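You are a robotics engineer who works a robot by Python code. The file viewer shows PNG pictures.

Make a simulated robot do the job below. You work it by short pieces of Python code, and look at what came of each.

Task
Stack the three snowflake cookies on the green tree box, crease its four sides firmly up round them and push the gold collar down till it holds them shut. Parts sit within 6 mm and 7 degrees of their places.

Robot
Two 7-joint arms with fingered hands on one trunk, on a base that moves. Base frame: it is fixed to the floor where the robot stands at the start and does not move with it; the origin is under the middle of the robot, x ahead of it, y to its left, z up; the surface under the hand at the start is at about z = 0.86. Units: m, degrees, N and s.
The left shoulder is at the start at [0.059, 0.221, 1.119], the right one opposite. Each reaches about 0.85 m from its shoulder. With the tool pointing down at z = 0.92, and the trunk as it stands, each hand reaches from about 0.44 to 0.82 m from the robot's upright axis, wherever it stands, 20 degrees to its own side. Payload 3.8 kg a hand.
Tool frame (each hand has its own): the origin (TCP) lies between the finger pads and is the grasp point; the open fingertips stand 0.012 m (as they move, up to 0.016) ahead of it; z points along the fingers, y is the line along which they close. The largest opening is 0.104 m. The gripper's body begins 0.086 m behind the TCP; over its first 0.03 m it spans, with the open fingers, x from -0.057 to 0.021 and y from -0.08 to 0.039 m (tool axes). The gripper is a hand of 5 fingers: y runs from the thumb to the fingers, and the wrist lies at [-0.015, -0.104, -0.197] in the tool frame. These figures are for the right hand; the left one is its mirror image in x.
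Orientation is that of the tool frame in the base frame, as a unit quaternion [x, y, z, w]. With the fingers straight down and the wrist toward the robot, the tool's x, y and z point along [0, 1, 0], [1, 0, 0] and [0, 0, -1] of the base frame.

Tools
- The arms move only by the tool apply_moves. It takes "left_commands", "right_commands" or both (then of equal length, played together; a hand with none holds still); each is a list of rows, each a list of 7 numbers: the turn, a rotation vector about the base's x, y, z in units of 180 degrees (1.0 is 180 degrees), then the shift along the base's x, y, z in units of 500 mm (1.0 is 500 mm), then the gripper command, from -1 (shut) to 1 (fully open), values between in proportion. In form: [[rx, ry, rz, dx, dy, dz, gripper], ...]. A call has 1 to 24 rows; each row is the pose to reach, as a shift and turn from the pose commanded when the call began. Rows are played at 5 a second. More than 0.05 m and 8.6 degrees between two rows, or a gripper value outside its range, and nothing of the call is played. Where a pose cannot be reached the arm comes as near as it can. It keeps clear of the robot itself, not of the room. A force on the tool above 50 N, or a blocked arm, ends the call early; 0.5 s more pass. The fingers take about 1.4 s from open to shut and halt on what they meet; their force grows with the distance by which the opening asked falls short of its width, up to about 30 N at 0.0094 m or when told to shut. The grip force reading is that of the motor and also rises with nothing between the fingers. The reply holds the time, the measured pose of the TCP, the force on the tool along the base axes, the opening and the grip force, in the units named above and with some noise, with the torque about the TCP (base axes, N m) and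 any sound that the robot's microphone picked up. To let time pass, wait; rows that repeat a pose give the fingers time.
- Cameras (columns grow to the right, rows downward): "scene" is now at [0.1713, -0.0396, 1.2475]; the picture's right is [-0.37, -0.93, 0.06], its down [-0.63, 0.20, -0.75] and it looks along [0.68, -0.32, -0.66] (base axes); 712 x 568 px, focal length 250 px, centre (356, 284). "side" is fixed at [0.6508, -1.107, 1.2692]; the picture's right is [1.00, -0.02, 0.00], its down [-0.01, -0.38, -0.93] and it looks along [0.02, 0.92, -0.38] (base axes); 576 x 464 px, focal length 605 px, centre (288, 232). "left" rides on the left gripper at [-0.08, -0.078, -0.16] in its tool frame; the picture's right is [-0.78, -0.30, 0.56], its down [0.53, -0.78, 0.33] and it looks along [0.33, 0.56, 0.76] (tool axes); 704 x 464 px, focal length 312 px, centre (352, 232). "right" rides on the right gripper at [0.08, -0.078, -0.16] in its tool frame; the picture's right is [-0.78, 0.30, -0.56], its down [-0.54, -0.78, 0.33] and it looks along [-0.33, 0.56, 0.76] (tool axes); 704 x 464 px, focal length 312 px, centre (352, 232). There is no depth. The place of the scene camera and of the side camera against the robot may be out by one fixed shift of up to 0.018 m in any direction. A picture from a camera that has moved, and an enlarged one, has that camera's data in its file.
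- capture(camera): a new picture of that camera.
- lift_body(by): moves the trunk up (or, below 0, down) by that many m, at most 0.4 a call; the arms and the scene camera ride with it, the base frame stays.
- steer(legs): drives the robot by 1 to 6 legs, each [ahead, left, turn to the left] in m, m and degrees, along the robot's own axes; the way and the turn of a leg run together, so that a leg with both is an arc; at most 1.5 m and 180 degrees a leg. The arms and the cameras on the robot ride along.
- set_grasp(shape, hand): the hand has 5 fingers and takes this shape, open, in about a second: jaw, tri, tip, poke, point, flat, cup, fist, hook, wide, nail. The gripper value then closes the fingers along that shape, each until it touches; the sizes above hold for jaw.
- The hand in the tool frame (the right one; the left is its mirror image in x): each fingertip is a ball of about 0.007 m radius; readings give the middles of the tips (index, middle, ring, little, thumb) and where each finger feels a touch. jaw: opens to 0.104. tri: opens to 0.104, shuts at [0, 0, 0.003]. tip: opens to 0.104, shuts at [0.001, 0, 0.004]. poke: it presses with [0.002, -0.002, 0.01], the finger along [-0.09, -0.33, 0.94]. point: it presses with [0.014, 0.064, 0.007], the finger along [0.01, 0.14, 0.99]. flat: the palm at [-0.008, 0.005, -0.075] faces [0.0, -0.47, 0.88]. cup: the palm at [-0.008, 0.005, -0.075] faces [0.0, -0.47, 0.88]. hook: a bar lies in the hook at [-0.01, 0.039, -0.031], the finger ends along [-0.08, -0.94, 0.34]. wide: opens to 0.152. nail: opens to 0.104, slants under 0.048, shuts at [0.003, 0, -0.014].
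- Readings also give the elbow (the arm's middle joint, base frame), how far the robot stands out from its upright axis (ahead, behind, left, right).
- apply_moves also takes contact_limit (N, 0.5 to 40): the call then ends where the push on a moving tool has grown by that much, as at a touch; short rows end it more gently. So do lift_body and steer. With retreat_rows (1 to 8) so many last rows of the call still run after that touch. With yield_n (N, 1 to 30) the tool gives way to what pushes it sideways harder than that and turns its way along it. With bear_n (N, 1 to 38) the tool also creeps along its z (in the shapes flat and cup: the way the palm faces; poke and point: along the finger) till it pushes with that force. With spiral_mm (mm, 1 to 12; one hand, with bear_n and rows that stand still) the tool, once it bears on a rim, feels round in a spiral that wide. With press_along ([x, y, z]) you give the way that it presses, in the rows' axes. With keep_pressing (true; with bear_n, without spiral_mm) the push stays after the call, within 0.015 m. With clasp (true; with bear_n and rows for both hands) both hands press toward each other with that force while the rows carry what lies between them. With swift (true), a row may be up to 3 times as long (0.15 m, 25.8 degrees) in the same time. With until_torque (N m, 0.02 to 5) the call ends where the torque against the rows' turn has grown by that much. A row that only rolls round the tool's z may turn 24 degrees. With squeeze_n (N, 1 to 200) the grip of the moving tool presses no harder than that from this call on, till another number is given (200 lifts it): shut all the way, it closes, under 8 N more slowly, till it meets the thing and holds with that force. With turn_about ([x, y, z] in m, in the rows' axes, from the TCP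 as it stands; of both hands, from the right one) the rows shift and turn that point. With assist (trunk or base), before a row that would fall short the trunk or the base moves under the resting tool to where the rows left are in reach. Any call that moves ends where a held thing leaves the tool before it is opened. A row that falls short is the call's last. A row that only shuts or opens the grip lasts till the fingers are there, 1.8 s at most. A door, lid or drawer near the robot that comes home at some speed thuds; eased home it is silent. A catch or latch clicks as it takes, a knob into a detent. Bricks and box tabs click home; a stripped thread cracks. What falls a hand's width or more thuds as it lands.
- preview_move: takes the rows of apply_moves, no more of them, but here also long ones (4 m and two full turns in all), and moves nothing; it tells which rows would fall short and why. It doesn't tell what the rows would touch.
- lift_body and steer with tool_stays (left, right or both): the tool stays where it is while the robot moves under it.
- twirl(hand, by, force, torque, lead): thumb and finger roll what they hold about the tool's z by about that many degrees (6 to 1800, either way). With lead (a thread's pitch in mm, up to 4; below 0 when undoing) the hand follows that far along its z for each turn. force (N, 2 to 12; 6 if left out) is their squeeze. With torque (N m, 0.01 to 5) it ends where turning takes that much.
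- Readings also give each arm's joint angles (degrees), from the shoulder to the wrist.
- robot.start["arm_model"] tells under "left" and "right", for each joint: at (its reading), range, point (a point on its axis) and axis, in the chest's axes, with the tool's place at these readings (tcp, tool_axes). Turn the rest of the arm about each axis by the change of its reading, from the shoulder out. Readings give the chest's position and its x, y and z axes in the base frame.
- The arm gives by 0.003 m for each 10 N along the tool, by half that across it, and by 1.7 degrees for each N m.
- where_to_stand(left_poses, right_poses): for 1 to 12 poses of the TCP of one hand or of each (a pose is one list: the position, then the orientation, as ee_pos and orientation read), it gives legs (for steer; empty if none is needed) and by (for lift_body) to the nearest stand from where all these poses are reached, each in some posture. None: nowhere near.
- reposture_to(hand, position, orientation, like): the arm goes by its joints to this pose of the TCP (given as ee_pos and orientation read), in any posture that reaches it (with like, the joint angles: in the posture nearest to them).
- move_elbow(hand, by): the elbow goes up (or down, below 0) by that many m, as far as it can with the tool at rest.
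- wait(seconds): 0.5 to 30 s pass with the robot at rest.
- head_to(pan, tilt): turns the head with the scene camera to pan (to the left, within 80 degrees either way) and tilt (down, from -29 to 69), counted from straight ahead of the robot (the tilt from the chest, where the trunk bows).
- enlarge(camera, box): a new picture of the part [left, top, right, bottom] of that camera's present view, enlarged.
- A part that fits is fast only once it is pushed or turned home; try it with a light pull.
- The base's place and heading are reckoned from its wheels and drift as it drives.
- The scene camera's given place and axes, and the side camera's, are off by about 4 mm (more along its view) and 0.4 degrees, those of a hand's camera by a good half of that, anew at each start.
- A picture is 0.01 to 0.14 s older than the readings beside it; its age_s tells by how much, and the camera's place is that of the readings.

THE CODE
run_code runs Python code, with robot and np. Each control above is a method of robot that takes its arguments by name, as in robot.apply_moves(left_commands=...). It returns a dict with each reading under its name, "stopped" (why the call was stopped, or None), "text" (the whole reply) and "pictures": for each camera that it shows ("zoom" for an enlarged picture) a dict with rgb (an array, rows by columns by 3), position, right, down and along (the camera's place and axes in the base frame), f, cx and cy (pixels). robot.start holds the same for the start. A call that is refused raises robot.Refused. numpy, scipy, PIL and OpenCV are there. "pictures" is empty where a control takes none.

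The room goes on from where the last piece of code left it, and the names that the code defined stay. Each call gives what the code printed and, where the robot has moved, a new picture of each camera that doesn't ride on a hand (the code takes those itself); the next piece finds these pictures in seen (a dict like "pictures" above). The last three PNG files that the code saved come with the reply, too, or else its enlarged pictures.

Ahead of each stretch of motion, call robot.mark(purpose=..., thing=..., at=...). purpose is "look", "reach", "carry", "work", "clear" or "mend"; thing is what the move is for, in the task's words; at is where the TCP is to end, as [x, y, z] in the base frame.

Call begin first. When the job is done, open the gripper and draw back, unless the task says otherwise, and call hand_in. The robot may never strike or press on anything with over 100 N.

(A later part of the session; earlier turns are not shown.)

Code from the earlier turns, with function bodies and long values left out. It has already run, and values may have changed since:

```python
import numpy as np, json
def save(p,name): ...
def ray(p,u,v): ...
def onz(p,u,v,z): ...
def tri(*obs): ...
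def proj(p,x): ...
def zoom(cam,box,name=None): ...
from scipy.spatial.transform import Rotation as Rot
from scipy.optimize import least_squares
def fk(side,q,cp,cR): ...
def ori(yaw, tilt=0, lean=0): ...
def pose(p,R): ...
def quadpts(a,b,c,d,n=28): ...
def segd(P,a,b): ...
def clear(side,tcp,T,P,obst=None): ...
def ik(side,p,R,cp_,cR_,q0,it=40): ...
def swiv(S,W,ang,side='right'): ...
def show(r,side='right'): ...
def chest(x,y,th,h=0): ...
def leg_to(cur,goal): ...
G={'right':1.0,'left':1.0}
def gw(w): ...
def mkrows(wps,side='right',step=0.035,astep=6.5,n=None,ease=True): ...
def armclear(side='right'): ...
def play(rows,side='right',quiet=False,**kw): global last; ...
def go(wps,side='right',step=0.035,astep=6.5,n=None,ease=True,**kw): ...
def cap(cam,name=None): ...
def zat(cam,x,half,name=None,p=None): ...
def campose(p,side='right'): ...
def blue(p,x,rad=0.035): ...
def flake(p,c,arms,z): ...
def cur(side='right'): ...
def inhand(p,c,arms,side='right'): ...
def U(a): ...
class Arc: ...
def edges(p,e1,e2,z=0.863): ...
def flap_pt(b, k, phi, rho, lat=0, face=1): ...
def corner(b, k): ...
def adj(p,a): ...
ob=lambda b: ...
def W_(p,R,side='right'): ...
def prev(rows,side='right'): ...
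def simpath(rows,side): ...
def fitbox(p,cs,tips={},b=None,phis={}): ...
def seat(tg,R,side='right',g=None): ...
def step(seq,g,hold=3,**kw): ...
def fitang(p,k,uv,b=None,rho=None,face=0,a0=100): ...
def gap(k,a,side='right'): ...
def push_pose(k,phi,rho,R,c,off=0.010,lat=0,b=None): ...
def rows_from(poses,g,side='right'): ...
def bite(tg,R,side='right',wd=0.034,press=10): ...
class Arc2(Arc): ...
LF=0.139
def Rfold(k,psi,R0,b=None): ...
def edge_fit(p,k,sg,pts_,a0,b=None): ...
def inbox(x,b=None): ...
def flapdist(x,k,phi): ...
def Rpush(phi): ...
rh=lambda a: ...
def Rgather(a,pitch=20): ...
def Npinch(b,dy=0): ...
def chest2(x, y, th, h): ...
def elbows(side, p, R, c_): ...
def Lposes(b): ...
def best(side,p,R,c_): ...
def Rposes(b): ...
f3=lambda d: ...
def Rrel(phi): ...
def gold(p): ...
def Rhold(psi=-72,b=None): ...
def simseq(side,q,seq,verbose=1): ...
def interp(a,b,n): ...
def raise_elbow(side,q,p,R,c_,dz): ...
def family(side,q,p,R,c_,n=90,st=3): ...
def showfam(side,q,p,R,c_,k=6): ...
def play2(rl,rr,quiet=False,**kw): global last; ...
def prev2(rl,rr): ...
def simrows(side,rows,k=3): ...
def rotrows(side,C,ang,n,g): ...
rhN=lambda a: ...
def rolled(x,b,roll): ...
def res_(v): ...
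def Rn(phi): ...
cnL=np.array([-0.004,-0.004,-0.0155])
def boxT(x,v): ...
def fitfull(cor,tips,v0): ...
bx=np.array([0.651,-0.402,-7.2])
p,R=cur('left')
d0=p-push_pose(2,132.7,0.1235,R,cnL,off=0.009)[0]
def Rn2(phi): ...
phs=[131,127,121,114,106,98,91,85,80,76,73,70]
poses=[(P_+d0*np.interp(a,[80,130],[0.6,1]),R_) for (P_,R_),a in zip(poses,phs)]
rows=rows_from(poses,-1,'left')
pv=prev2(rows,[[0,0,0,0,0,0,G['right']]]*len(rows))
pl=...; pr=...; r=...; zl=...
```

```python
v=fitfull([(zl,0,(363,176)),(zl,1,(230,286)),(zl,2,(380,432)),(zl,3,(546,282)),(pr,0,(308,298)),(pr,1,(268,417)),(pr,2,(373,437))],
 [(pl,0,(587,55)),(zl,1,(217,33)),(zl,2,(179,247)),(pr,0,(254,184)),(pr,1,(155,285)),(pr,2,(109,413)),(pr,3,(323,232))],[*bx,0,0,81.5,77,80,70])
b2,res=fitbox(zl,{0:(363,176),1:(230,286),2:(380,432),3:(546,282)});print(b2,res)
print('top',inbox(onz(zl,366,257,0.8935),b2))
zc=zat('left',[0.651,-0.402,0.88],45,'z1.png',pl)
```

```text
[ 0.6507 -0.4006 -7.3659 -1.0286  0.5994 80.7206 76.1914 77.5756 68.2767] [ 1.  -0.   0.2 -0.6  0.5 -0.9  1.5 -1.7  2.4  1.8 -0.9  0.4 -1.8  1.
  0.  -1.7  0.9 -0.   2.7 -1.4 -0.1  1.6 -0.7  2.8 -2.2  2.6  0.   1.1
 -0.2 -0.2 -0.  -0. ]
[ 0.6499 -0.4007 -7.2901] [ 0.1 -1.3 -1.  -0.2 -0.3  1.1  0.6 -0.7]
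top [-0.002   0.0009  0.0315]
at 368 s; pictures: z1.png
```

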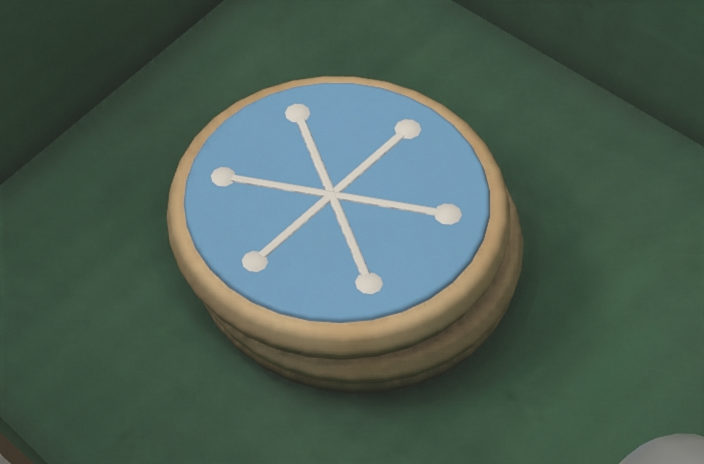

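```python
def circ(p,c,z_,r_):
    return np.array([proj(p,np.array([c[0]+r_*np.cos(a),c[1]+r_*np.sin(a),z_])) for a in np.linspace(0,2*np.pi,120)])
# silhouette points of middle and bottom cookies
def fitc(p,pts_,z_,r_=0.025):
    P=np.array([onz(p,*uv,z_)[:2] for uv in pts_]);f=least_squares(lambda c:np.linalg.norm(P-c,axis=1)-r_,b2[:2]);return inbox([*f.x,z_],b2).round(4),(f.fun*1000).round(1)
print('top',fitc(zc,[(168,220),(230,103),(335,76),(450,113),(509,200),(200,300),(340,358),(480,290)],0.888))
print('mid',fitc(zc,[(215,322),(280,365),(360,376),(450,345),(510,280),(522,235)],0.8775))
print('bot',fitc(zc,[(250,358),(300,384),(360,391),(430,375),(490,330),(522,265)],0.8675))
robot.mark(purpose='clear',thing='right side of the tree box',at=[0.643,-0.515,0.945])
r=play([[0,0,0,0,0,0,0.0],[0,0,0,0,0,0,0.15]],'right')
pl=cap('left','left.png');pr=cap('right','right.png')
```

```text
top (array([-0.0009,  0.0018,  0.026 ]), array([0.1, 1.5, 1.4, 0.7, 0.8, 1.2, 2.1, 0.5]))
mid (array([0.0007, 0.0003, 0.0155]), array([ 0.6,  0.5, -0. , -0.9, -0. ,  1.2]))
bot (array([0.003 , 0.0011, 0.0055]), array([ 0.3,  0.5,  0. , -0.5, -0.5,  1. ]))
stopped None; t 369.4; right_ee_pos [0.6457, -0.4793, 0.9396]; right_orientation [0.616, 0.501, 0.471, -0.385]; right_contact_force [0.1, 0.0, 0.3]; right_wrist_torque [0.0, -0.03, 0.03]; right_gripper_width 0.0854; right_gripper_force 0.2; right_joint angles [9.1, 12.1, 4.2, 94.4, 67.3, -38.8, 25.0]; right_elbow [0.1773, -0.6915, 0.9452]; 
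  extra {'left_mean force': [0.29, -0.04, 0.13], 'right_mean force': [0.01, -0.24, -0.06], "right joints allow a turn about the tool's z of": [160.0, -100.0]} clear {'up': 0.393, 'fore': 0.304, 'hand': 0.219, 'cam': 0.262, 'elbow': 0.383}
at 369 s; pictures: scene, side, left.png, right.png
```

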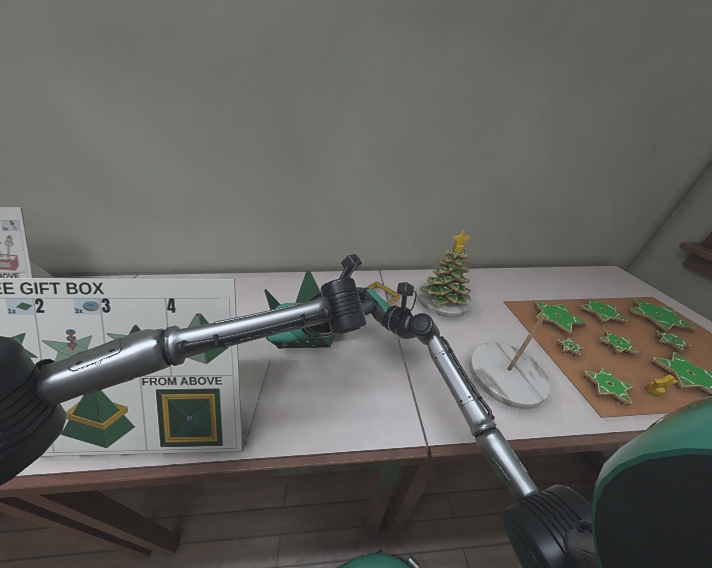

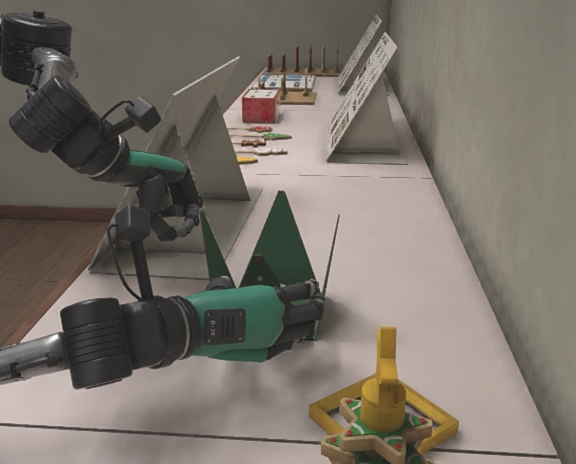

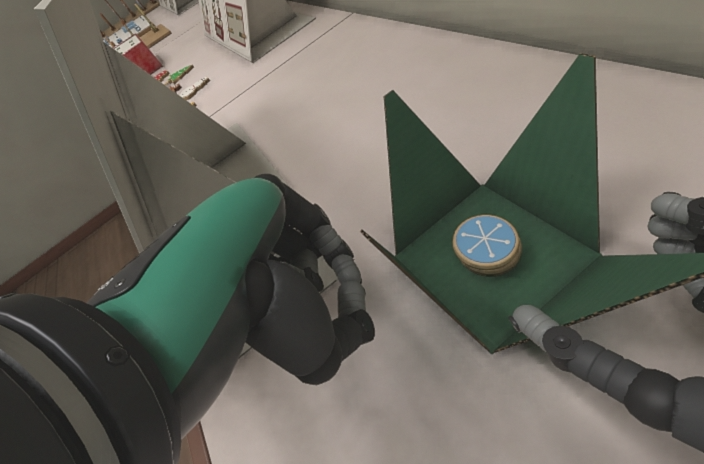

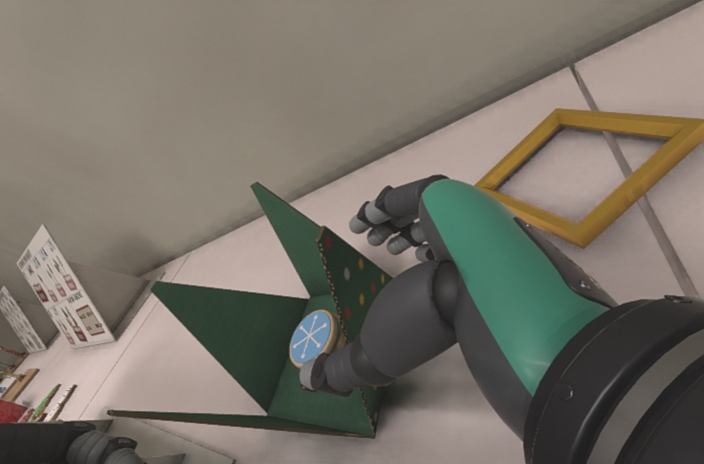

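```python
bx=np.array([0.6505,-0.401,-7.3])
def Rg(a,pitch=20,roll=12): return Rgather(a,pitch)@Rot.from_euler('z',roll,degrees=True).as_matrix()
def bpt(x,y,h,b=None):
    b=bx if b is None else b
    return np.array([b[0],b[1],0.862])+U(b[2])*x+U(b[2]+90)*y+[0,0,h]
RG=Rg(bx[2],20,12);preG=bpt(-0.112,-0.004,0.052)
wpsG=[((0.535,-0.398,0.945),Rfold(2,-42,ori(72)),-1),(preG,RG,-1)]
rl=mkrows(wpsG,'left',n=12)
cj=np.array([0.004,0,0.0035])
def Rr2(phi):
    return Rfold(3,np.interp(phi,[66,100,136],[-70,-55,-38]),ori(np.interp(phi,[66,136],[-5,8])))
rh2=lambda a:np.interp(a,[68,125,136],[0.121,0.110,0.109])
P0=push_pose(3,64,0.121,Rr2(66),cj,off=0.009)
rr=mkrows([((0.643,-0.50,0.95),None,0.1),(P0[0]+[0,-0.002,-0.003],P0[1],-0.1),(*P0,-0.6)],'right',n=7);rr+=[rr[-1][:6]+[-1]]*5
print(np.round([r_[6] for r_ in rr],2))
print(prev2(rl,rr)[:300]);simrows('left',rl,3)
phs=[68,73,79,85,91,97,103,109,115,120,125,129,132,134]
poses=[push_pose(3,a,rh2(a),Rr2(a),cj,off=0.0085) for a in phs]
rr2=rr[:7]+rows_from(poses,-1,'right');rl2=mkrows(wpsG,'left',n=7);rl2+=[rl2[-1]]*14
print(prev2(rl2,rr2)[:400]);simrows('right',rr2,4)
lc=preG+RG@[-0.08,-0.078,-0.16]
for a,(p,R) in list(zip(phs,poses))[::3]+[(134,poses[-1])]:
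    print(a,(p+R@[0.08,-0.078,-0.16]).round(3),np.linalg.norm(p+R@[0.08,-0.078,-0.16]-lc).round(3),np.linalg.norm(p+R@[-0.015,-0.104,-0.197]-lc).round(3))
print(lc)
```

```text
[ 0.14  0.12  0.09  0.06  0.02 -0.06 -0.6  -1.   -1.   -1.   -1.   -1.  ]
every row is in reach
left fingertips at the last pose, as now bent (base frame): [[0.527, -0.389, 0.924], [0.481, -0.384, 0.927], [0.47, -0.381, 0.913], [0.46, -0.378, 0.904], [0.523, -0.397, 0.92]]
right fingertips at the last pose, as now bent (base frame): [[0.686, -0.525, 0.969], [0.687, -0.531
[ 0.543 -0.389  0.958] [  82.    3.  -94.   89.   36. -107.  142.] [ 0.3  -0.16  1.16] [ 0.42 -0.47  1.13] 0.0 card 0.05 tree 0.337
[ 0.537 -0.396  0.951] [  79.    3.  -97.   93.   28. -108.  156.] [ 0.3  -0.16  1.15] [ 0.39 -0.48  1.1 ] 0.0 card 0.058 tree 0.328
[ 0.535 -0.398  0.939] [  75.    4. -103.   95.   13. -109.  170.] [ 0.29 -0.16  1.12] [ 0.35 -0.48  1.04] 0.0 card 0.062 tree 0.333
[ 0.537 -0.394  0.923] [  58.    6.  -99.   91.  -18. -107.  170.] [ 0.25 -0.16  1.05] [ 0.33 -0.47  0.98] 0.0 card 0.063 tree 0.343
[ 0.539 -0.391  0.914] [  50.    7.  -94.   88.  -33. -102.  170.] [ 0.23 -0.16  1.02] [ 0.33 -0.46  0.95] 0.0 card 0.063 tree 0.349
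every row is in reach
left fingertips at the last pose, as now bent (base frame): [[0.527, -0.389, 0.924], [0.481, -0.384, 0.927], [0.47, -0.381, 0.913], [0.46, -0.378, 0.904], [0.523, -0.397, 0.92]]
right fingertips at the last pose, as now bent (base frame): [[0.701, -0.385, 0.954], [0.705, -0.398, 0.944], [0.707, -0.413, 0.937], [0.707, -0.434, 0.939], [0.602, -0.398, 0.934]]
[ 0.645 -0.485  0.944] [  9.  13.   5.  95.  67. -40.  26.] [ 0.18 -0.7   0.95] [ 0.5  -0.65  0.98] 0.0 card 0.226 tree 0.135
[ 0.636 -0.522  0.957] [  8.  19.   8.  97.  73. -46.  22.] [ 0.18 -0.73  0.95] [ 0.51 -0.7   1.  ] 0.0 card 0.268 tree 0.096
[ 0.637 -0.507  0.972] [ 10.  20.   5. 100.  67. -47.  27.] [ 0.19 -0.73  0.96] [ 0.51 -0.68  1.03] 0.0 card 0.262 tree 0.104
[ 0.644 -0.459  0.976] [ 16.  20.  -3. 101.  51. -50.  33.] [ 0.22 -0.72  0.96] [ 0.52 -0.63  1.06] 0.0 card 0.202 tree 0.139
[ 0.649 -0.417  0.962] [ 23.  18. -11.  98.  39. -53.  35.] [ 0.25 -0.7   0.97] [ 0.53 -0.57  1.07] 0.0 card 0.137 tree 0.164
[ 0.652 -0.395  0.947] [ 26.  16. -16.  95.  33. -54.  35.] [ 0.26 -0.69  0.98] [ 0.54 -0.54  1.07] 0.0 card 0.104 tree 0.172
[ 0.652 -0.395  0.947] [ 26.  16. -16.  95.  33. -54.  35.] [ 0.26 -0.69  0.98] [ 0.54 -0.54  1.07] 0.0 card 0.104 tree 0.172
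68 [ 0.539 -0.628  1.097] 0.225 0.252
85 [ 0.542 -0.578  1.116] 0.202 0.222
103 [ 0.545 -0.524  1.123] 0.184 0.194
120 [ 0.548 -0.476  1.118] 0.175 0.173
132 [ 0.55  -0.444  1.109] 0.173 0.163
134 [ 0.55  -0.439  1.107] 0.173 0.162
[ 0.399  -0.4665  1.027 ]
at 369 s; pictures: scene, side
```

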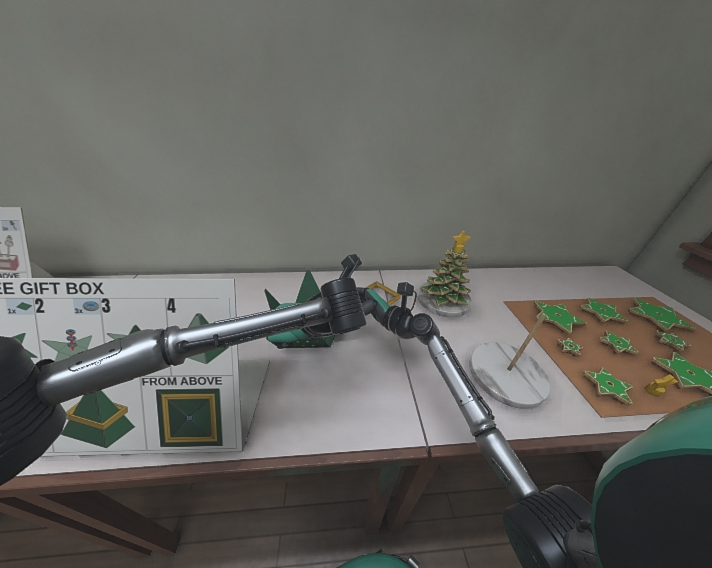

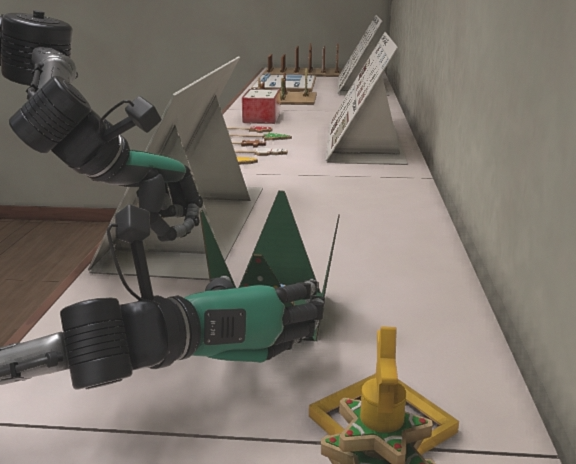

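```python
rlx=mkrows(wpsG+[(bpt(0.01,-0.004,0.05),RG,-1)],'left',n=20)
pv=prev2(rlx,rr+[rr[-1]]*8);print(pv[:300]);simrows('left',rlx,5)
if pv.startswith('every row'):
    robot.mark(purpose='mend',thing='right side of the tree box',at=[float(v) for v in P0[0]])
    r=play2(rl,rr,squeeze_n=8)
    print(r['right_fingertips'])
    pl=cap('left','left.png');pr=cap('right','right.png')
```

```text
every row is in reach
left fingertips at the last pose, as now bent (base frame): [[0.648, -0.404, 0.922], [0.602, -0.399, 0.925], [0.591, -0.396, 0.911], [0.581, -0.394, 0.902], [0.644, -0.413, 0.918]]
right fingertips at the last pose, as now bent (base frame): [[0.686, -0.525, 0.969], [0.687, -0.
[ 0.543 -0.389  0.958] [  82.    3.  -94.   89.   37. -107.  141.] [ 0.3  -0.16  1.16] [ 0.42 -0.47  1.13] 0.0 card 0.05 tree 0.338
[ 0.536 -0.397  0.949] [  78.    3.  -99.   94.   25. -109.  160.] [ 0.3  -0.16  1.14] [ 0.38 -0.48  1.09] 0.0 card 0.059 tree 0.327
[ 0.537 -0.393  0.923] [  59.    6.  -99.   92.  -18. -107.  170.] [ 0.25 -0.16  1.05] [ 0.33 -0.47  0.98] 0.0 card 0.061 tree 0.345
[ 0.577 -0.395  0.913] [ 50.   3. -91.  79. -32. -96. 170.] [ 0.23 -0.18  1.02] [ 0.37 -0.47  0.95] 0.0 card 0.069 tree 0.337
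[ 0.66  -0.406  0.912] [ 51. -10. -82.  54. -36. -81. 170.] [ 0.24 -0.24  1.04] [ 0.45 -0.48  0.95] 0.0 card 0.057 tree 0.293
stopped None; t 372.3; left_ee_pos [0.5388, -0.3901, 0.9142]; left_orientation [0.137, 0.809, 0.02, 0.571]; left_contact_force [-0.2, -1.1, 0.4]; left_wrist_torque [-0.02, 0.0, -0.02]; left_gripper_width 0.0002; left_gripper_force 7.6; left_joint angles [53.3, 6.9, -97.9, 88.7, -28.0, -103.8, 172.8]; left_elbow [0.2379, -0.1583, 1.0319]; 
stopped None; t 372.3; right_ee_pos [0.6343, -0.5256, 0.9611]; right_orientation [0.603, 0.555, 0.438, -0.37]; right_contact_force [-0.3, -0.3, -0.3]; right_wrist_torque [-0.01, 0.0, -0.01]; right_gripper_width 0.0318; right_gripper_force 0.1; right_joint angles [8.5, 20.1, 7.8, 97.5, 73.3, -46.9, 22.2]; right_elbow [0.184, -0.7293, 0.9583]; 
{'up': 0.152, 'fore': 0.088, 'hand': 0.061, 'cam': 0.12, 'elbow': 0.142} {'up': 0.428, 'fore': 0.353, 'hand': 0.273, 'cam': 0.3, 'elbow': 0.42}
[[0.0057, 0.0211, 0.0039], [-0.0112, 0.0221, 0.0047], [-0.0277, 0.0205, -0.0001], [-0.0426, 0.0185, -0.0128], [0.0, -0.0262, 0.0026]]
at 373 s; pictures: scene, side, left.png, right.png
```

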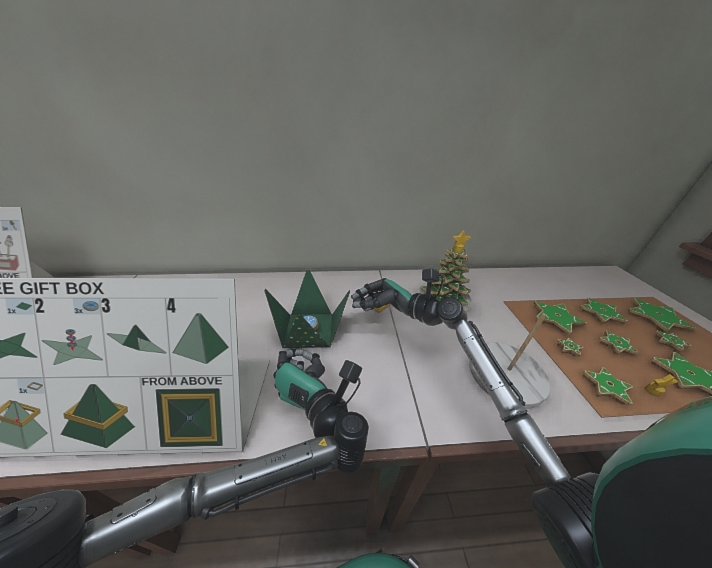

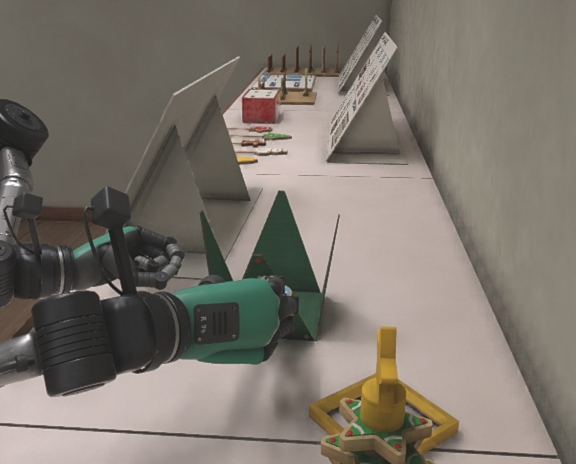

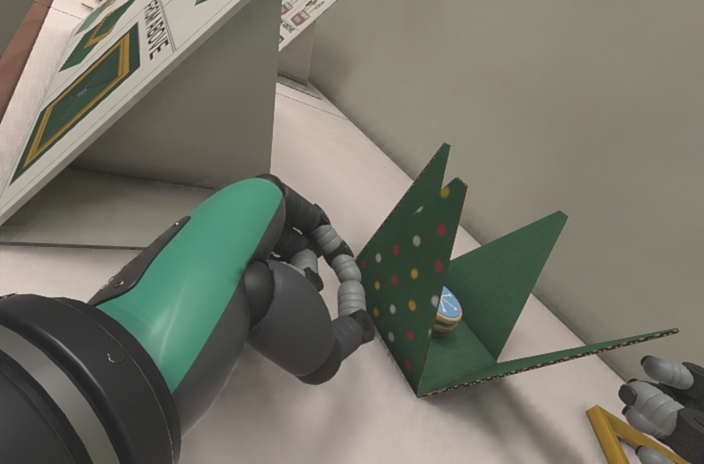

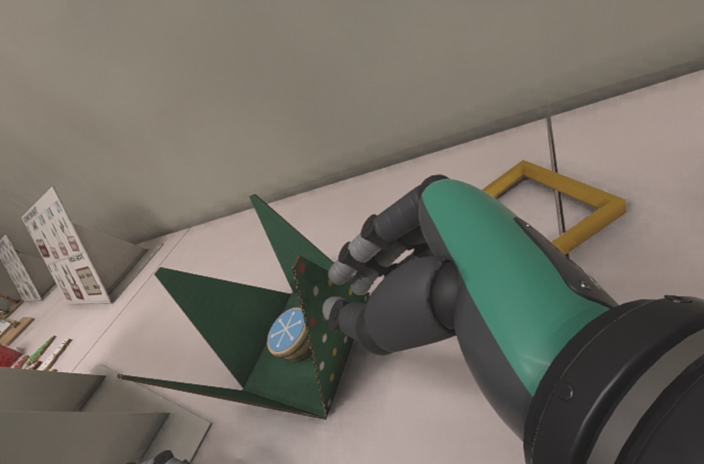

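```python
robot.mark(purpose='reach',thing='sides of the tree box',at=[float(v) for v in bpt(-0.01,-0.004,0.05)])
r=robot.set_grasp(shape='wide',hand='left');last=r;G['left']=1.0;print(r['left_fingertips'],r['right_gripper_width'],r['right_fingertips'])
robot.mark(purpose='mend',thing='right side of the tree box',at=[float(v) for v in poses[-1][0]])
phs=[68,72,77,82,87,92,97,102,106,110,114,118,121,124]
poses=[push_pose(3,a,rh2(a),Rr2(a),cj,off=0.0085) for a in phs]
r=play(rows_from(poses,-1,'right'),'right')
pl=cap('left','left.png');pr=cap('right','right.png')
```

```text
[[-0.0037, 0.0757, -0.0111], [0.0105, 0.0801, -0.012], [0.0274, 0.0763, -0.0113], [0.0454, 0.0666, -0.0264], [0.0007, -0.0828, -0.0125]] 0.0 [[0.0055, 0.0043, 0.0043], [-0.0116, 0.0026, 0.0025], [-0.0268, 0.0035, 0.0002], [-0.0425, 0.0056, -0.012], [-0.0012, -0.0046, 0.0024]]
stopped None; t 377.2; right_ee_pos [0.6498, -0.4097, 0.9567]; right_orientation [0.622, 0.687, 0.309, -0.213]; right_contact_force [-0.1, 0.0, -0.8]; right_wrist_torque [-0.01, -0.01, 0.01]; right_gripper_width 0.0; right_gripper_force 8.5; right_joint angles [23.3, 17.1, -12.6, 97.9, 36.6, -53.0, 35.1]; right_elbow [0.2455, -0.6949, 0.969]; 
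  extra {"right joints allow a turn about the tool's z of": [110.0, -120.0]} clear {'up': 0.372, 'fore': 0.205, 'hand': 0.18, 'cam': 0.127, 'elbow': 0.362}
at 377 s; pictures: scene, side, left.png, right.png
```

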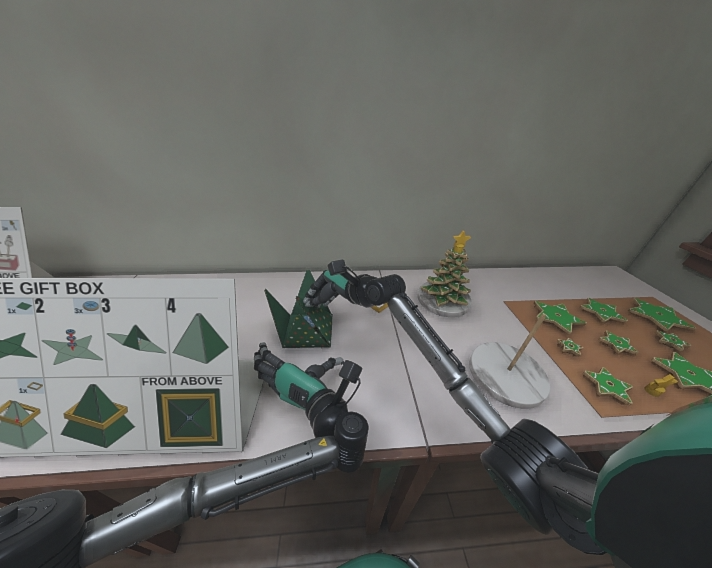

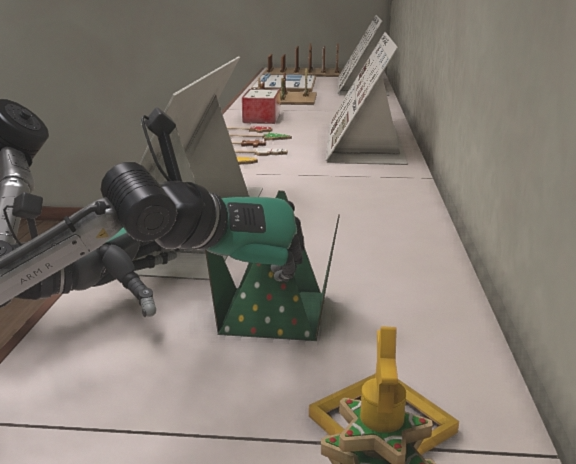

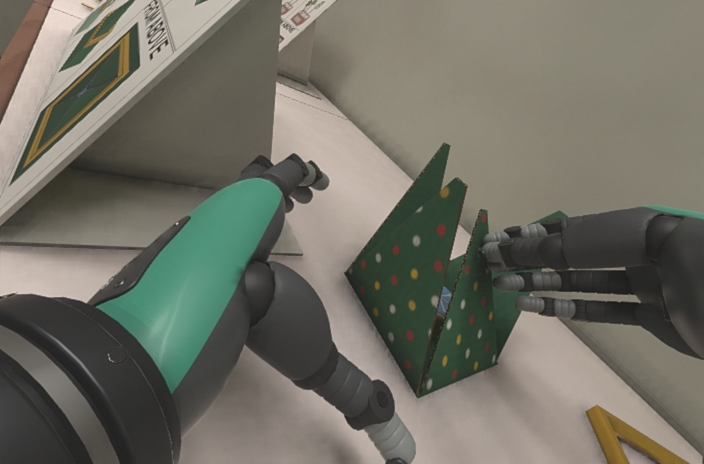

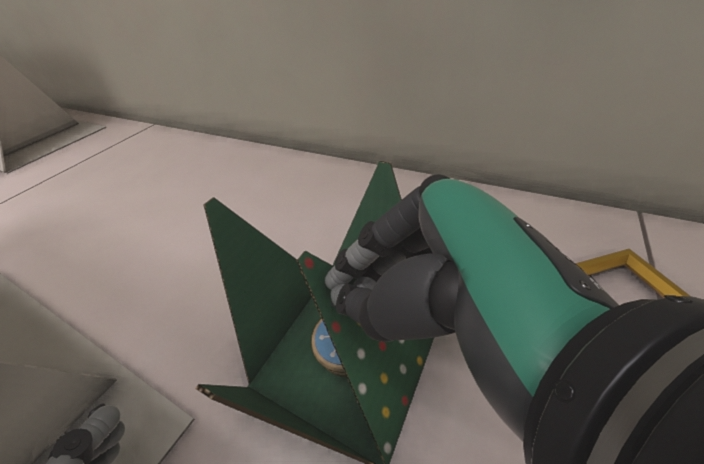

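```python
a1=fitang(pl,3,(483,211),a0=125);a2=fitang(pr,3,(302,255),a0=125);print(a1,a2,fitbox(pl,{1:(346,273),2:(419,396),3:(497,364)}))
off_=(a1[0]+a2[0])/2-124;print(off_)
phs=np.array([128,131,133.5,135.2,136])-np.clip(off_,-2,3)
poses=[push_pose(3,a,rh2(a),Rr2(a),cj,off=0.0085) for a in phs]
r=play(rows_from(poses,-1,'right'),'right')
r=robot.wait(seconds=10);last=r;print(r['right_mean force'])
pl=cap('left','left.png');pr=cap('right','right.png')
```

```text
(np.float64(126.1), array([ 0.1, -2.4])) (np.float64(124.5), array([-0.3, -1.3])) (array([ 0.651 , -0.4015, -7.5913]), array([-0.4, -0.6, -0.1,  0.3,  0.9, -0.4]))
1.2999999999999972
stopped None; t 378.5; right_ee_pos [0.6551, -0.3936, 0.9443]; right_orientation [0.621, 0.71, 0.275, -0.185]; right_contact_force [0.4, -0.5, 0.1]; right_wrist_torque [-0.01, 0.0, 0.04]; right_gripper_width 0.0; right_gripper_force 8.3; right_joint angles [26.7, 16.0, -16.2, 94.5, 32.5, -54.4, 34.2]; right_elbow [0.2614, -0.686, 0.9775]; 
  extra {"right joints allow a turn about the tool's z of": [140.0, -110.0]} clear {'up': 0.359, 'fore': 0.183, 'hand': 0.165, 'cam': 0.103, 'elbow': 0.349}
[0.04, -0.16, 0.22]
at 388 s; pictures: scene, side, left.png, right.png
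```

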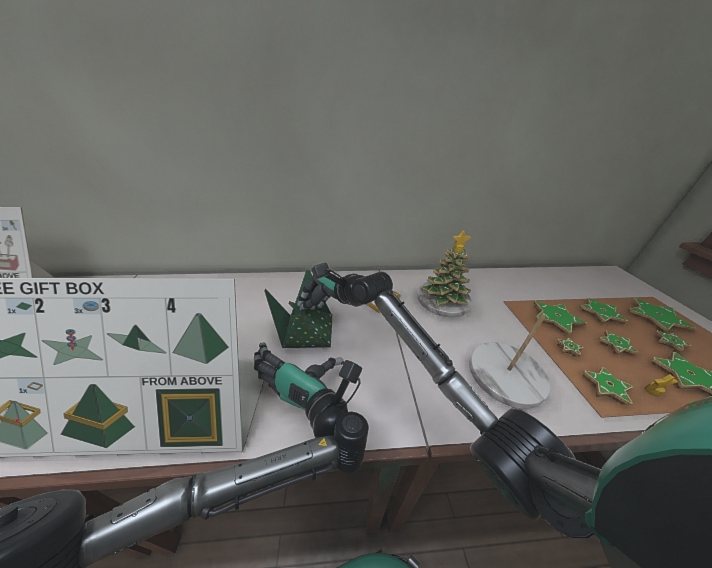

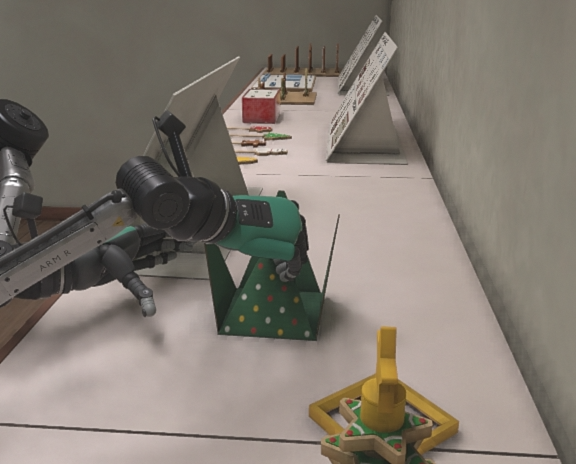

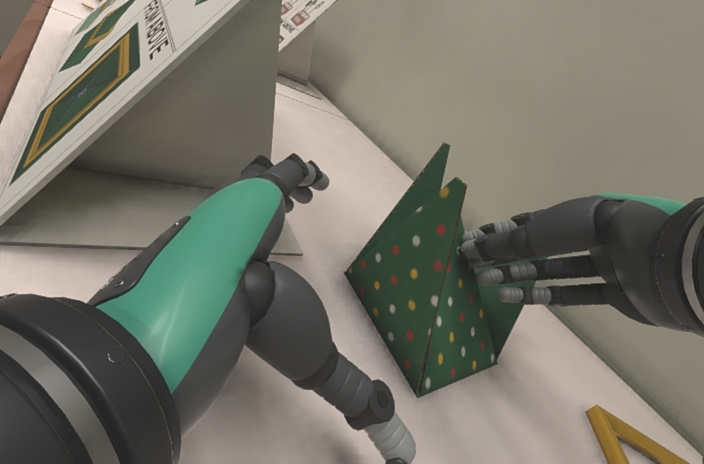

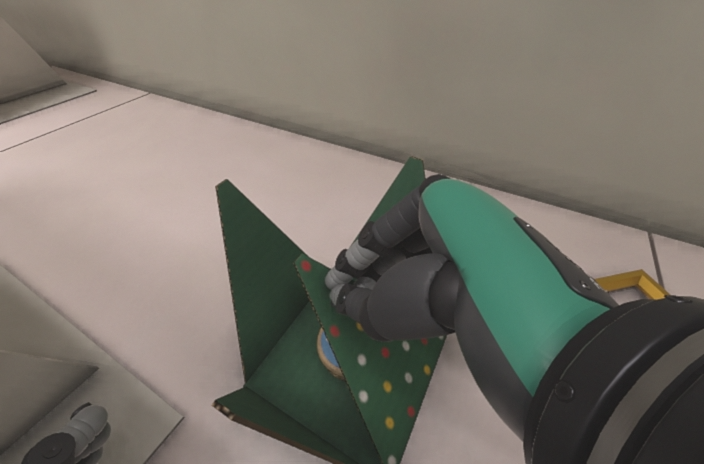

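```python
bx=np.array([0.6507,-0.4012,-7.4])
phs=[133,129,123,117,111,106,103,102]
poses=[push_pose(3,a,np.interp(a,[102,133],[0.107,0.109]),Rr2(a),cj,off=0.0085) for a in phs]
rr=rows_from(poses,-1,'right');rr+=[rr[-1]]*4
RG=Rg(bx[2],20,12);g1=bpt(-0.045,0.0095,0.050)
rl=mkrows([(bpt(-0.085,0.006,0.051),RG,1),(g1,RG,1)],'left',n=12)
pv=prev2(rl,rr);print(pv[:330])
if pv.startswith('every row'):
    robot.mark(purpose='work',thing='sides of the tree box',at=[float(v) for v in bpt(-0.01,0.0,0.05)])
    r=play2(rl,rr)
    pl=cap('left','left.png');pr=cap('right','right.png');zs_=zoom('scene',[245,262,385,374],'z2.png')
```

```text
every row is in reach
left fingertips at the last pose, as now bent (base frame): [[0.613, -0.308, 0.938], [0.609, -0.304, 0.922], [0.6, -0.298, 0.909], [0.578, -0.301, 0.896], [0.577, -0.465, 0.9]]
right fingertips at the last pose, as now bent (base frame): [[0.648, -0.445, 0.971], [0.649, -0.456, 0.958], [0.65, -0.468, 0.947]
stopped None; t 391.3; left_ee_pos [0.6078, -0.3873, 0.9114]; left_orientation [0.139, 0.807, 0.024, 0.573]; left_contact_force [-0.1, -0.7, 0.3]; left_wrist_torque [0.05, -0.01, -0.02]; left_gripper_width 0.151; left_gripper_force 0.1; left_joint angles [46.6, 1.0, -82.9, 72.9, -38.2, -88.6, 166.8]; left_elbow [0.2252, -0.1934, 1.0137]; 
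stopped None; t 391.3; right_ee_pos [0.6446, -0.4515, 0.9674]; right_orientation [0.621, 0.64, 0.365, -0.268]; right_contact_force [-0.9, 0.2, -0.1]; right_wrist_torque [0.01, -0.01, -0.02]; right_gripper_width 0.0; right_gripper_force 8.3; right_joint angles [16.8, 19.7, -5.0, 100.9, 48.3, -48.9, 33.3]; right_elbow [0.2226, -0.7162, 0.9657]; 
{'up': 0.149, 'fore': 0.06, 'hand': 0.059, 'cam': 0.116, 'elbow': 0.139} {'up': 0.402, 'fore': 0.26, 'hand': 0.216, 'cam': 0.19, 'elbow': 0.392}
at 391 s; pictures: scene, side, left.png, right.png, z2.png
```

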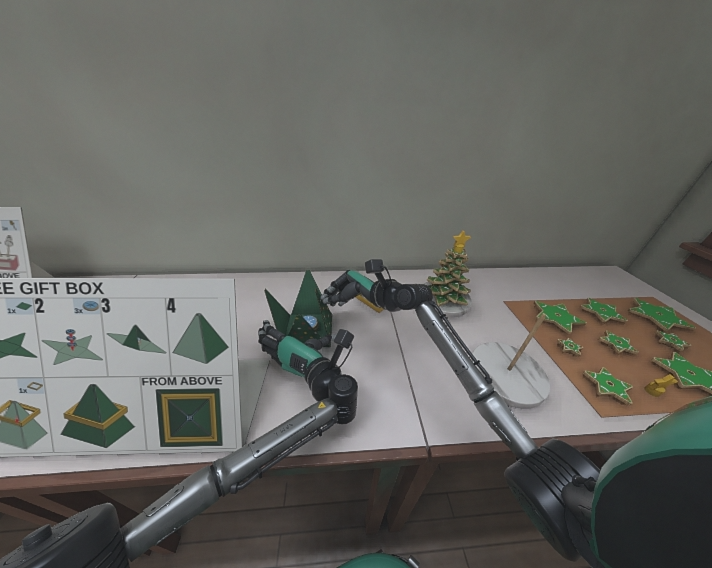

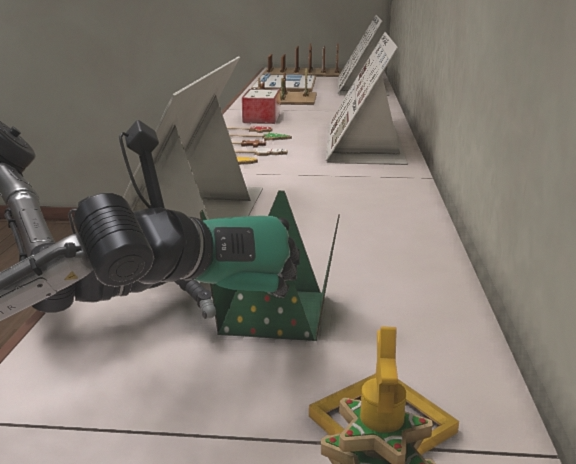

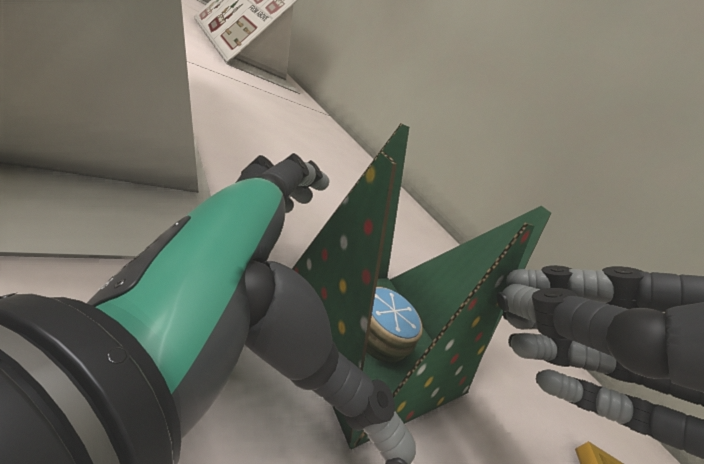

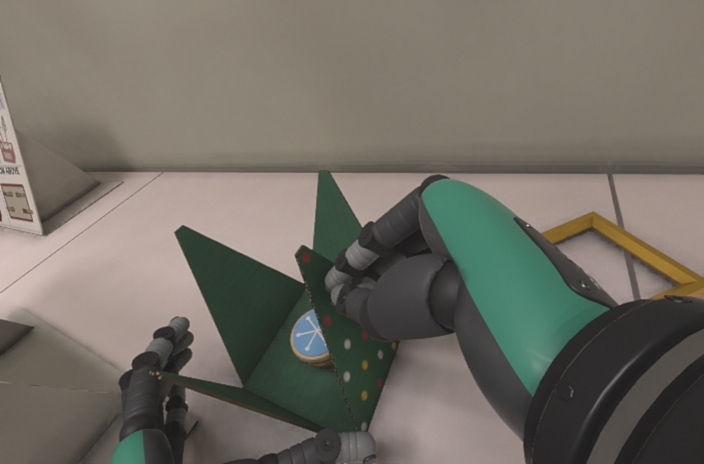

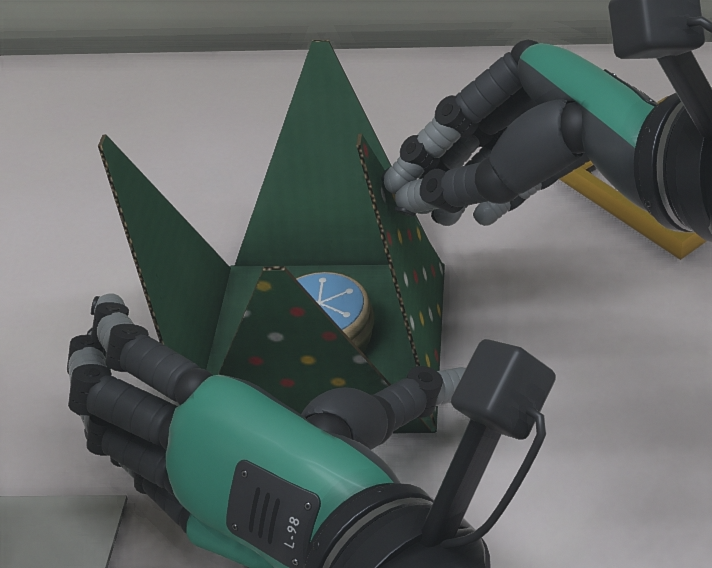

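```python
g2=bpt(-0.014,0.008,0.050)
rows=mkrows([(g2,RG,1)],'left',n=9)
r=play(rows,'left',squeeze_n=3)
print(r.get('left_touch'),r['left_fingertips'])
pl=cap('left','left.png');pr=cap('right','right.png');zs_=zoom('scene',[245,262,385,374],'z2.png')
```

```text
stopped None; t 393.3; left_ee_pos [0.638, -0.3913, 0.909]; left_orientation [0.139, 0.807, 0.024, 0.573]; left_contact_force [0.5, 0.3, -0.9]; left_wrist_torque [0.0, 0.04, 0.0]; left_gripper_width 0.151; left_gripper_force 0.1; left_joint angles [48.3, -3.4, -81.3, 63.5, -37.9, -83.6, 168.3]; left_elbow [0.2342, -0.2098, 1.0244]; 
  extra {"left joints allow a turn about the tool's z of": [210.0, -40.0]} clear {'up': 0.144, 'fore': 0.052, 'hand': 0.056, 'cam': 0.126, 'elbow': 0.134}
None [[-0.0056, 0.0831, -0.0145], [0.0105, 0.0835, -0.013], [0.0273, 0.0836, -0.017], [0.045, 0.0741, -0.033], [-0.0003, -0.0821, -0.0149]]
at 393 s; pictures: scene, side, left.png, right.png, z2.png
```

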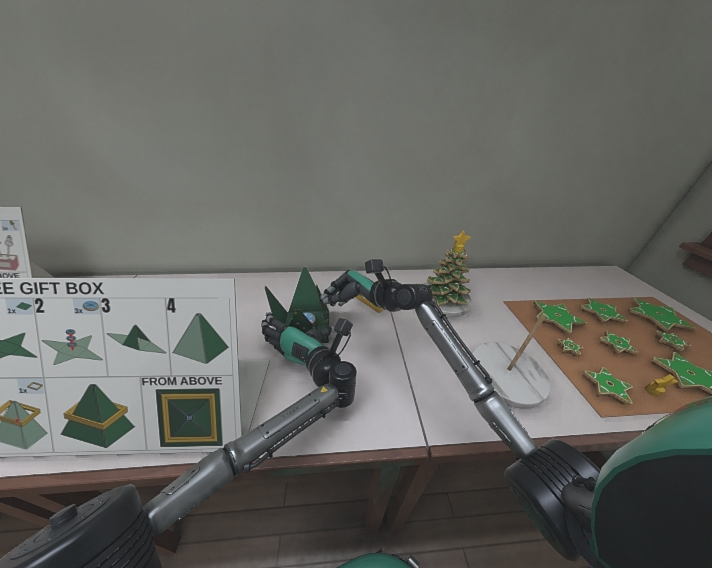

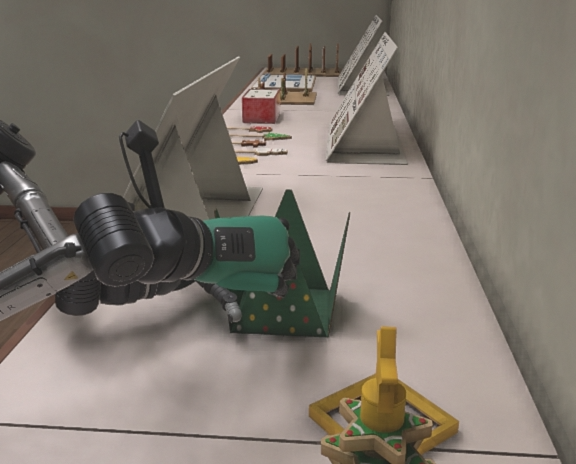

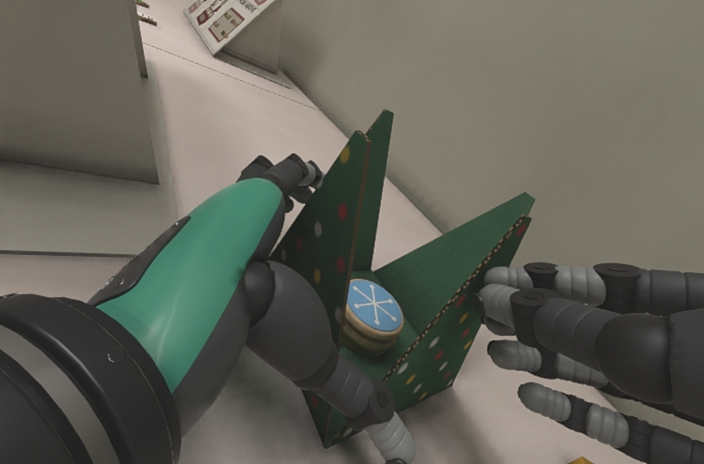

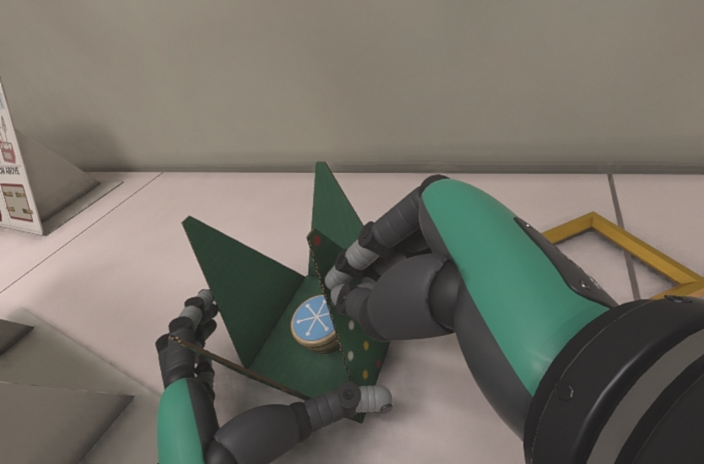

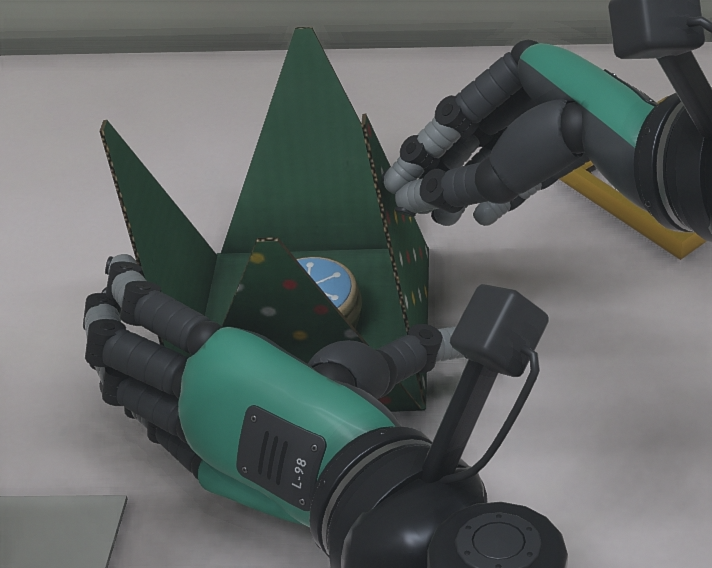

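```python
def state(cor,tips,v0=None):
    v0=[*bx,0,0,81.5,77,80,97] if v0 is None else v0
    def res_(v):
        b=v[:3];o=[proj(p,corner(b,k))-uv for p,k,uv in cor]+[proj(p,flap_pt(b,k,v[3+k],LF,0,0))-uv for p,k,uv in tips]
        return np.r_[np.ravel(o),0.02*(v[3:]-np.array(v0[5:]))]
    f=least_squares(res_,[*v0[:3],*v0[5:]]);print('box',f.x[:3].round(4),'F L N R',f.x[3:].round(1),f.fun[:-4].round(1));return f.x
v=state([(pr,0,(306,276)),(pr,1,(249,369)),(pr,2,(362,421)),(pl,2,(328,448)),(pl,3,(452,386))],
 [(pr,0,(321,162)),(pr,1,(187,219)),(pr,2,(174,339)),(pr,3,(313,235)),(pl,0,(528,198)),(pl,1,(388,112)),(pl,2,(362,135)),(pl,3,(528,218))])
bx=v[:3].copy()
def tipsbox(side):
    p,R=cur(side);print(side,'TCP',inbox(p).round(4));print(np.array([inbox(p+R@np.array(t)) for t in last[side+'_fingertips']]).round(4))
tipsbox('left');tipsbox('right')
```

```text
box [ 0.6671 -0.3953 -6.2744] F L N R [82.3 78.  79.2 99.9] [ 1.2 -1.1 -3.8  3.8 -2.4  0.2  0.7 -1.4  2.1  0.2 -1.2  1.  -2.6 -1.2
 -1.8  1.5 -3.4 -2.7  4.4 -1.3  1.7 -0.1  2.1  1.7  2.2 -0.2]
left TCP [-0.029   0.0024  0.0477]
[[-0.0335  0.0825  0.0743]
 [-0.0373  0.0864  0.059 ]
 [-0.0466  0.0902  0.0449]
 [-0.0683  0.085   0.0322]
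 [-0.0502 -0.0776  0.0367]]
right TCP [-0.016  -0.0588  0.1062]
[[-0.013  -0.0512  0.1092]
 [-0.0116 -0.0634  0.0959]
 [-0.0085 -0.0741  0.0852]
 [-0.0043 -0.093   0.0802]
 [-0.0203 -0.0579  0.1032]]
at 393 s; pictures: none, as the robot has not moved
```

```python
print((ori(0,-45)@[0,0,1]).round(2),(ori(0,45)@[0,0,1]).round(2))
sgn=1 if (ori(0,45)@[0,0,1])[1]>0 else -1
def Rstr(yw,t): return ori(bx[2]+yw,sgn*t)
gW=lambda w:2*w/0.152-1
RS=Rstr(33,45)
p,R=cur('right')
wpsS=[(bpt(-0.016,-0.072,0.106),R,-1),(bpt(-0.014,-0.088,0.102),R,-1),(bpt(-0.005,-0.103,0.095),Rstr(14,52),-0.8),(bpt(0.035,-0.102,0.075),Rstr(26,47),-0.3),(bpt(0.062,-0.075,0.056),RS,gW(0.075)),(bpt(0.054,-0.046,0.045),RS,gW(0.075))]
rr=mkrows(wpsS,'right',step=0.014,n=18)
print(prev2([[0,0,0,0,0,0,1]]*len(rr),rr)[:600]);simrows('right',rr,3)
for t in [(0.006,0.044,0.004),(-0.011,0.044,0.004),(-0.027,0.044,0),(-0.043,0.042,-0.015),(0,-0.044,0.003)]:print(inbox(wpsS[-1][0]+RS@np.array(t)).round(3))
```

```text
[ 0.   -0.71 -0.71] [ 0.    0.71 -0.71]
every row is in reach
left fingertips at the last pose, as now bent (base frame): [[0.644, -0.311, 0.936], [0.64, -0.307, 0.92], [0.631, -0.301, 0.907], [0.609, -0.304, 0.894], [0.608, -0.469, 0.898]]
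right fingertips at the last pose, as now bent (base frame): [[0.716, -0.438, 0.909], [0.721, -0.451, 0.897], [0.727, -0.463, 0.887], [0.738, -0.479, 0.884], [0.712, -0.448, 0.904]]
[ 0.644 -0.458  0.968] [ 17.  20.  -4. 101.  49. -49.  33.] [ 0.22 -0.72  0.96] [ 0.52 -0.62  1.06] 0.0 card 0.196 tree 0.139
[ 0.644 -0.482  0.964] [ 15.  23.  -2. 101.  54. -49.  30.] [ 0.22 -0.73  0.97] [ 0.52 -0.64  1.05] 0.0 card 0.22 tree 0.122
[ 0.655 -0.498  0.954] [ 27.  27.  -5.  86.  69. -61.  18.] [ 0.26 -0.74  1.  ] [ 0.58 -0.68  1.07] 0.0 card 0.253 tree 0.089
[ 0.69  -0.501  0.937] [ 41.  25. -10.  64.  74. -67.   0.] [ 0.32 -0.72  1.03] [ 0.64 -0.68  1.06] 0.0 card 0.269 tree 0.091
[ 0.718 -0.483  0.922] [ 56.  19. -13.  38.  75. -69. -16.] [ 0.36 -0.68  1.08] [ 0.69 -0.66  1.05] 0.0 card 0.268 tree 0.091
[ 0.72  -0.461  0.911] [ 58.  16. -14.  34.  75. -67. -18.] [ 0.37 -0.66  1.08] [ 0.69 -0.64  1.04] 0.0 card 0.248 tree 0.107
[ 0.716 -0.447  0.907] [ 57.  16. -15.  36.  74. -66. -17.] [ 0.36 -0.66  1.08] [ 0.69 -0.63  1.04] 0.0 card 0.235 tree 0.117
[ 0.087 -0.016  0.046]
[ 0.094 -0.026  0.034]
[ 0.101 -0.038  0.026]
[ 0.112 -0.058  0.025]
[ 0.016 -0.068  0.043]
at 393 s; pictures: scene, side
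```

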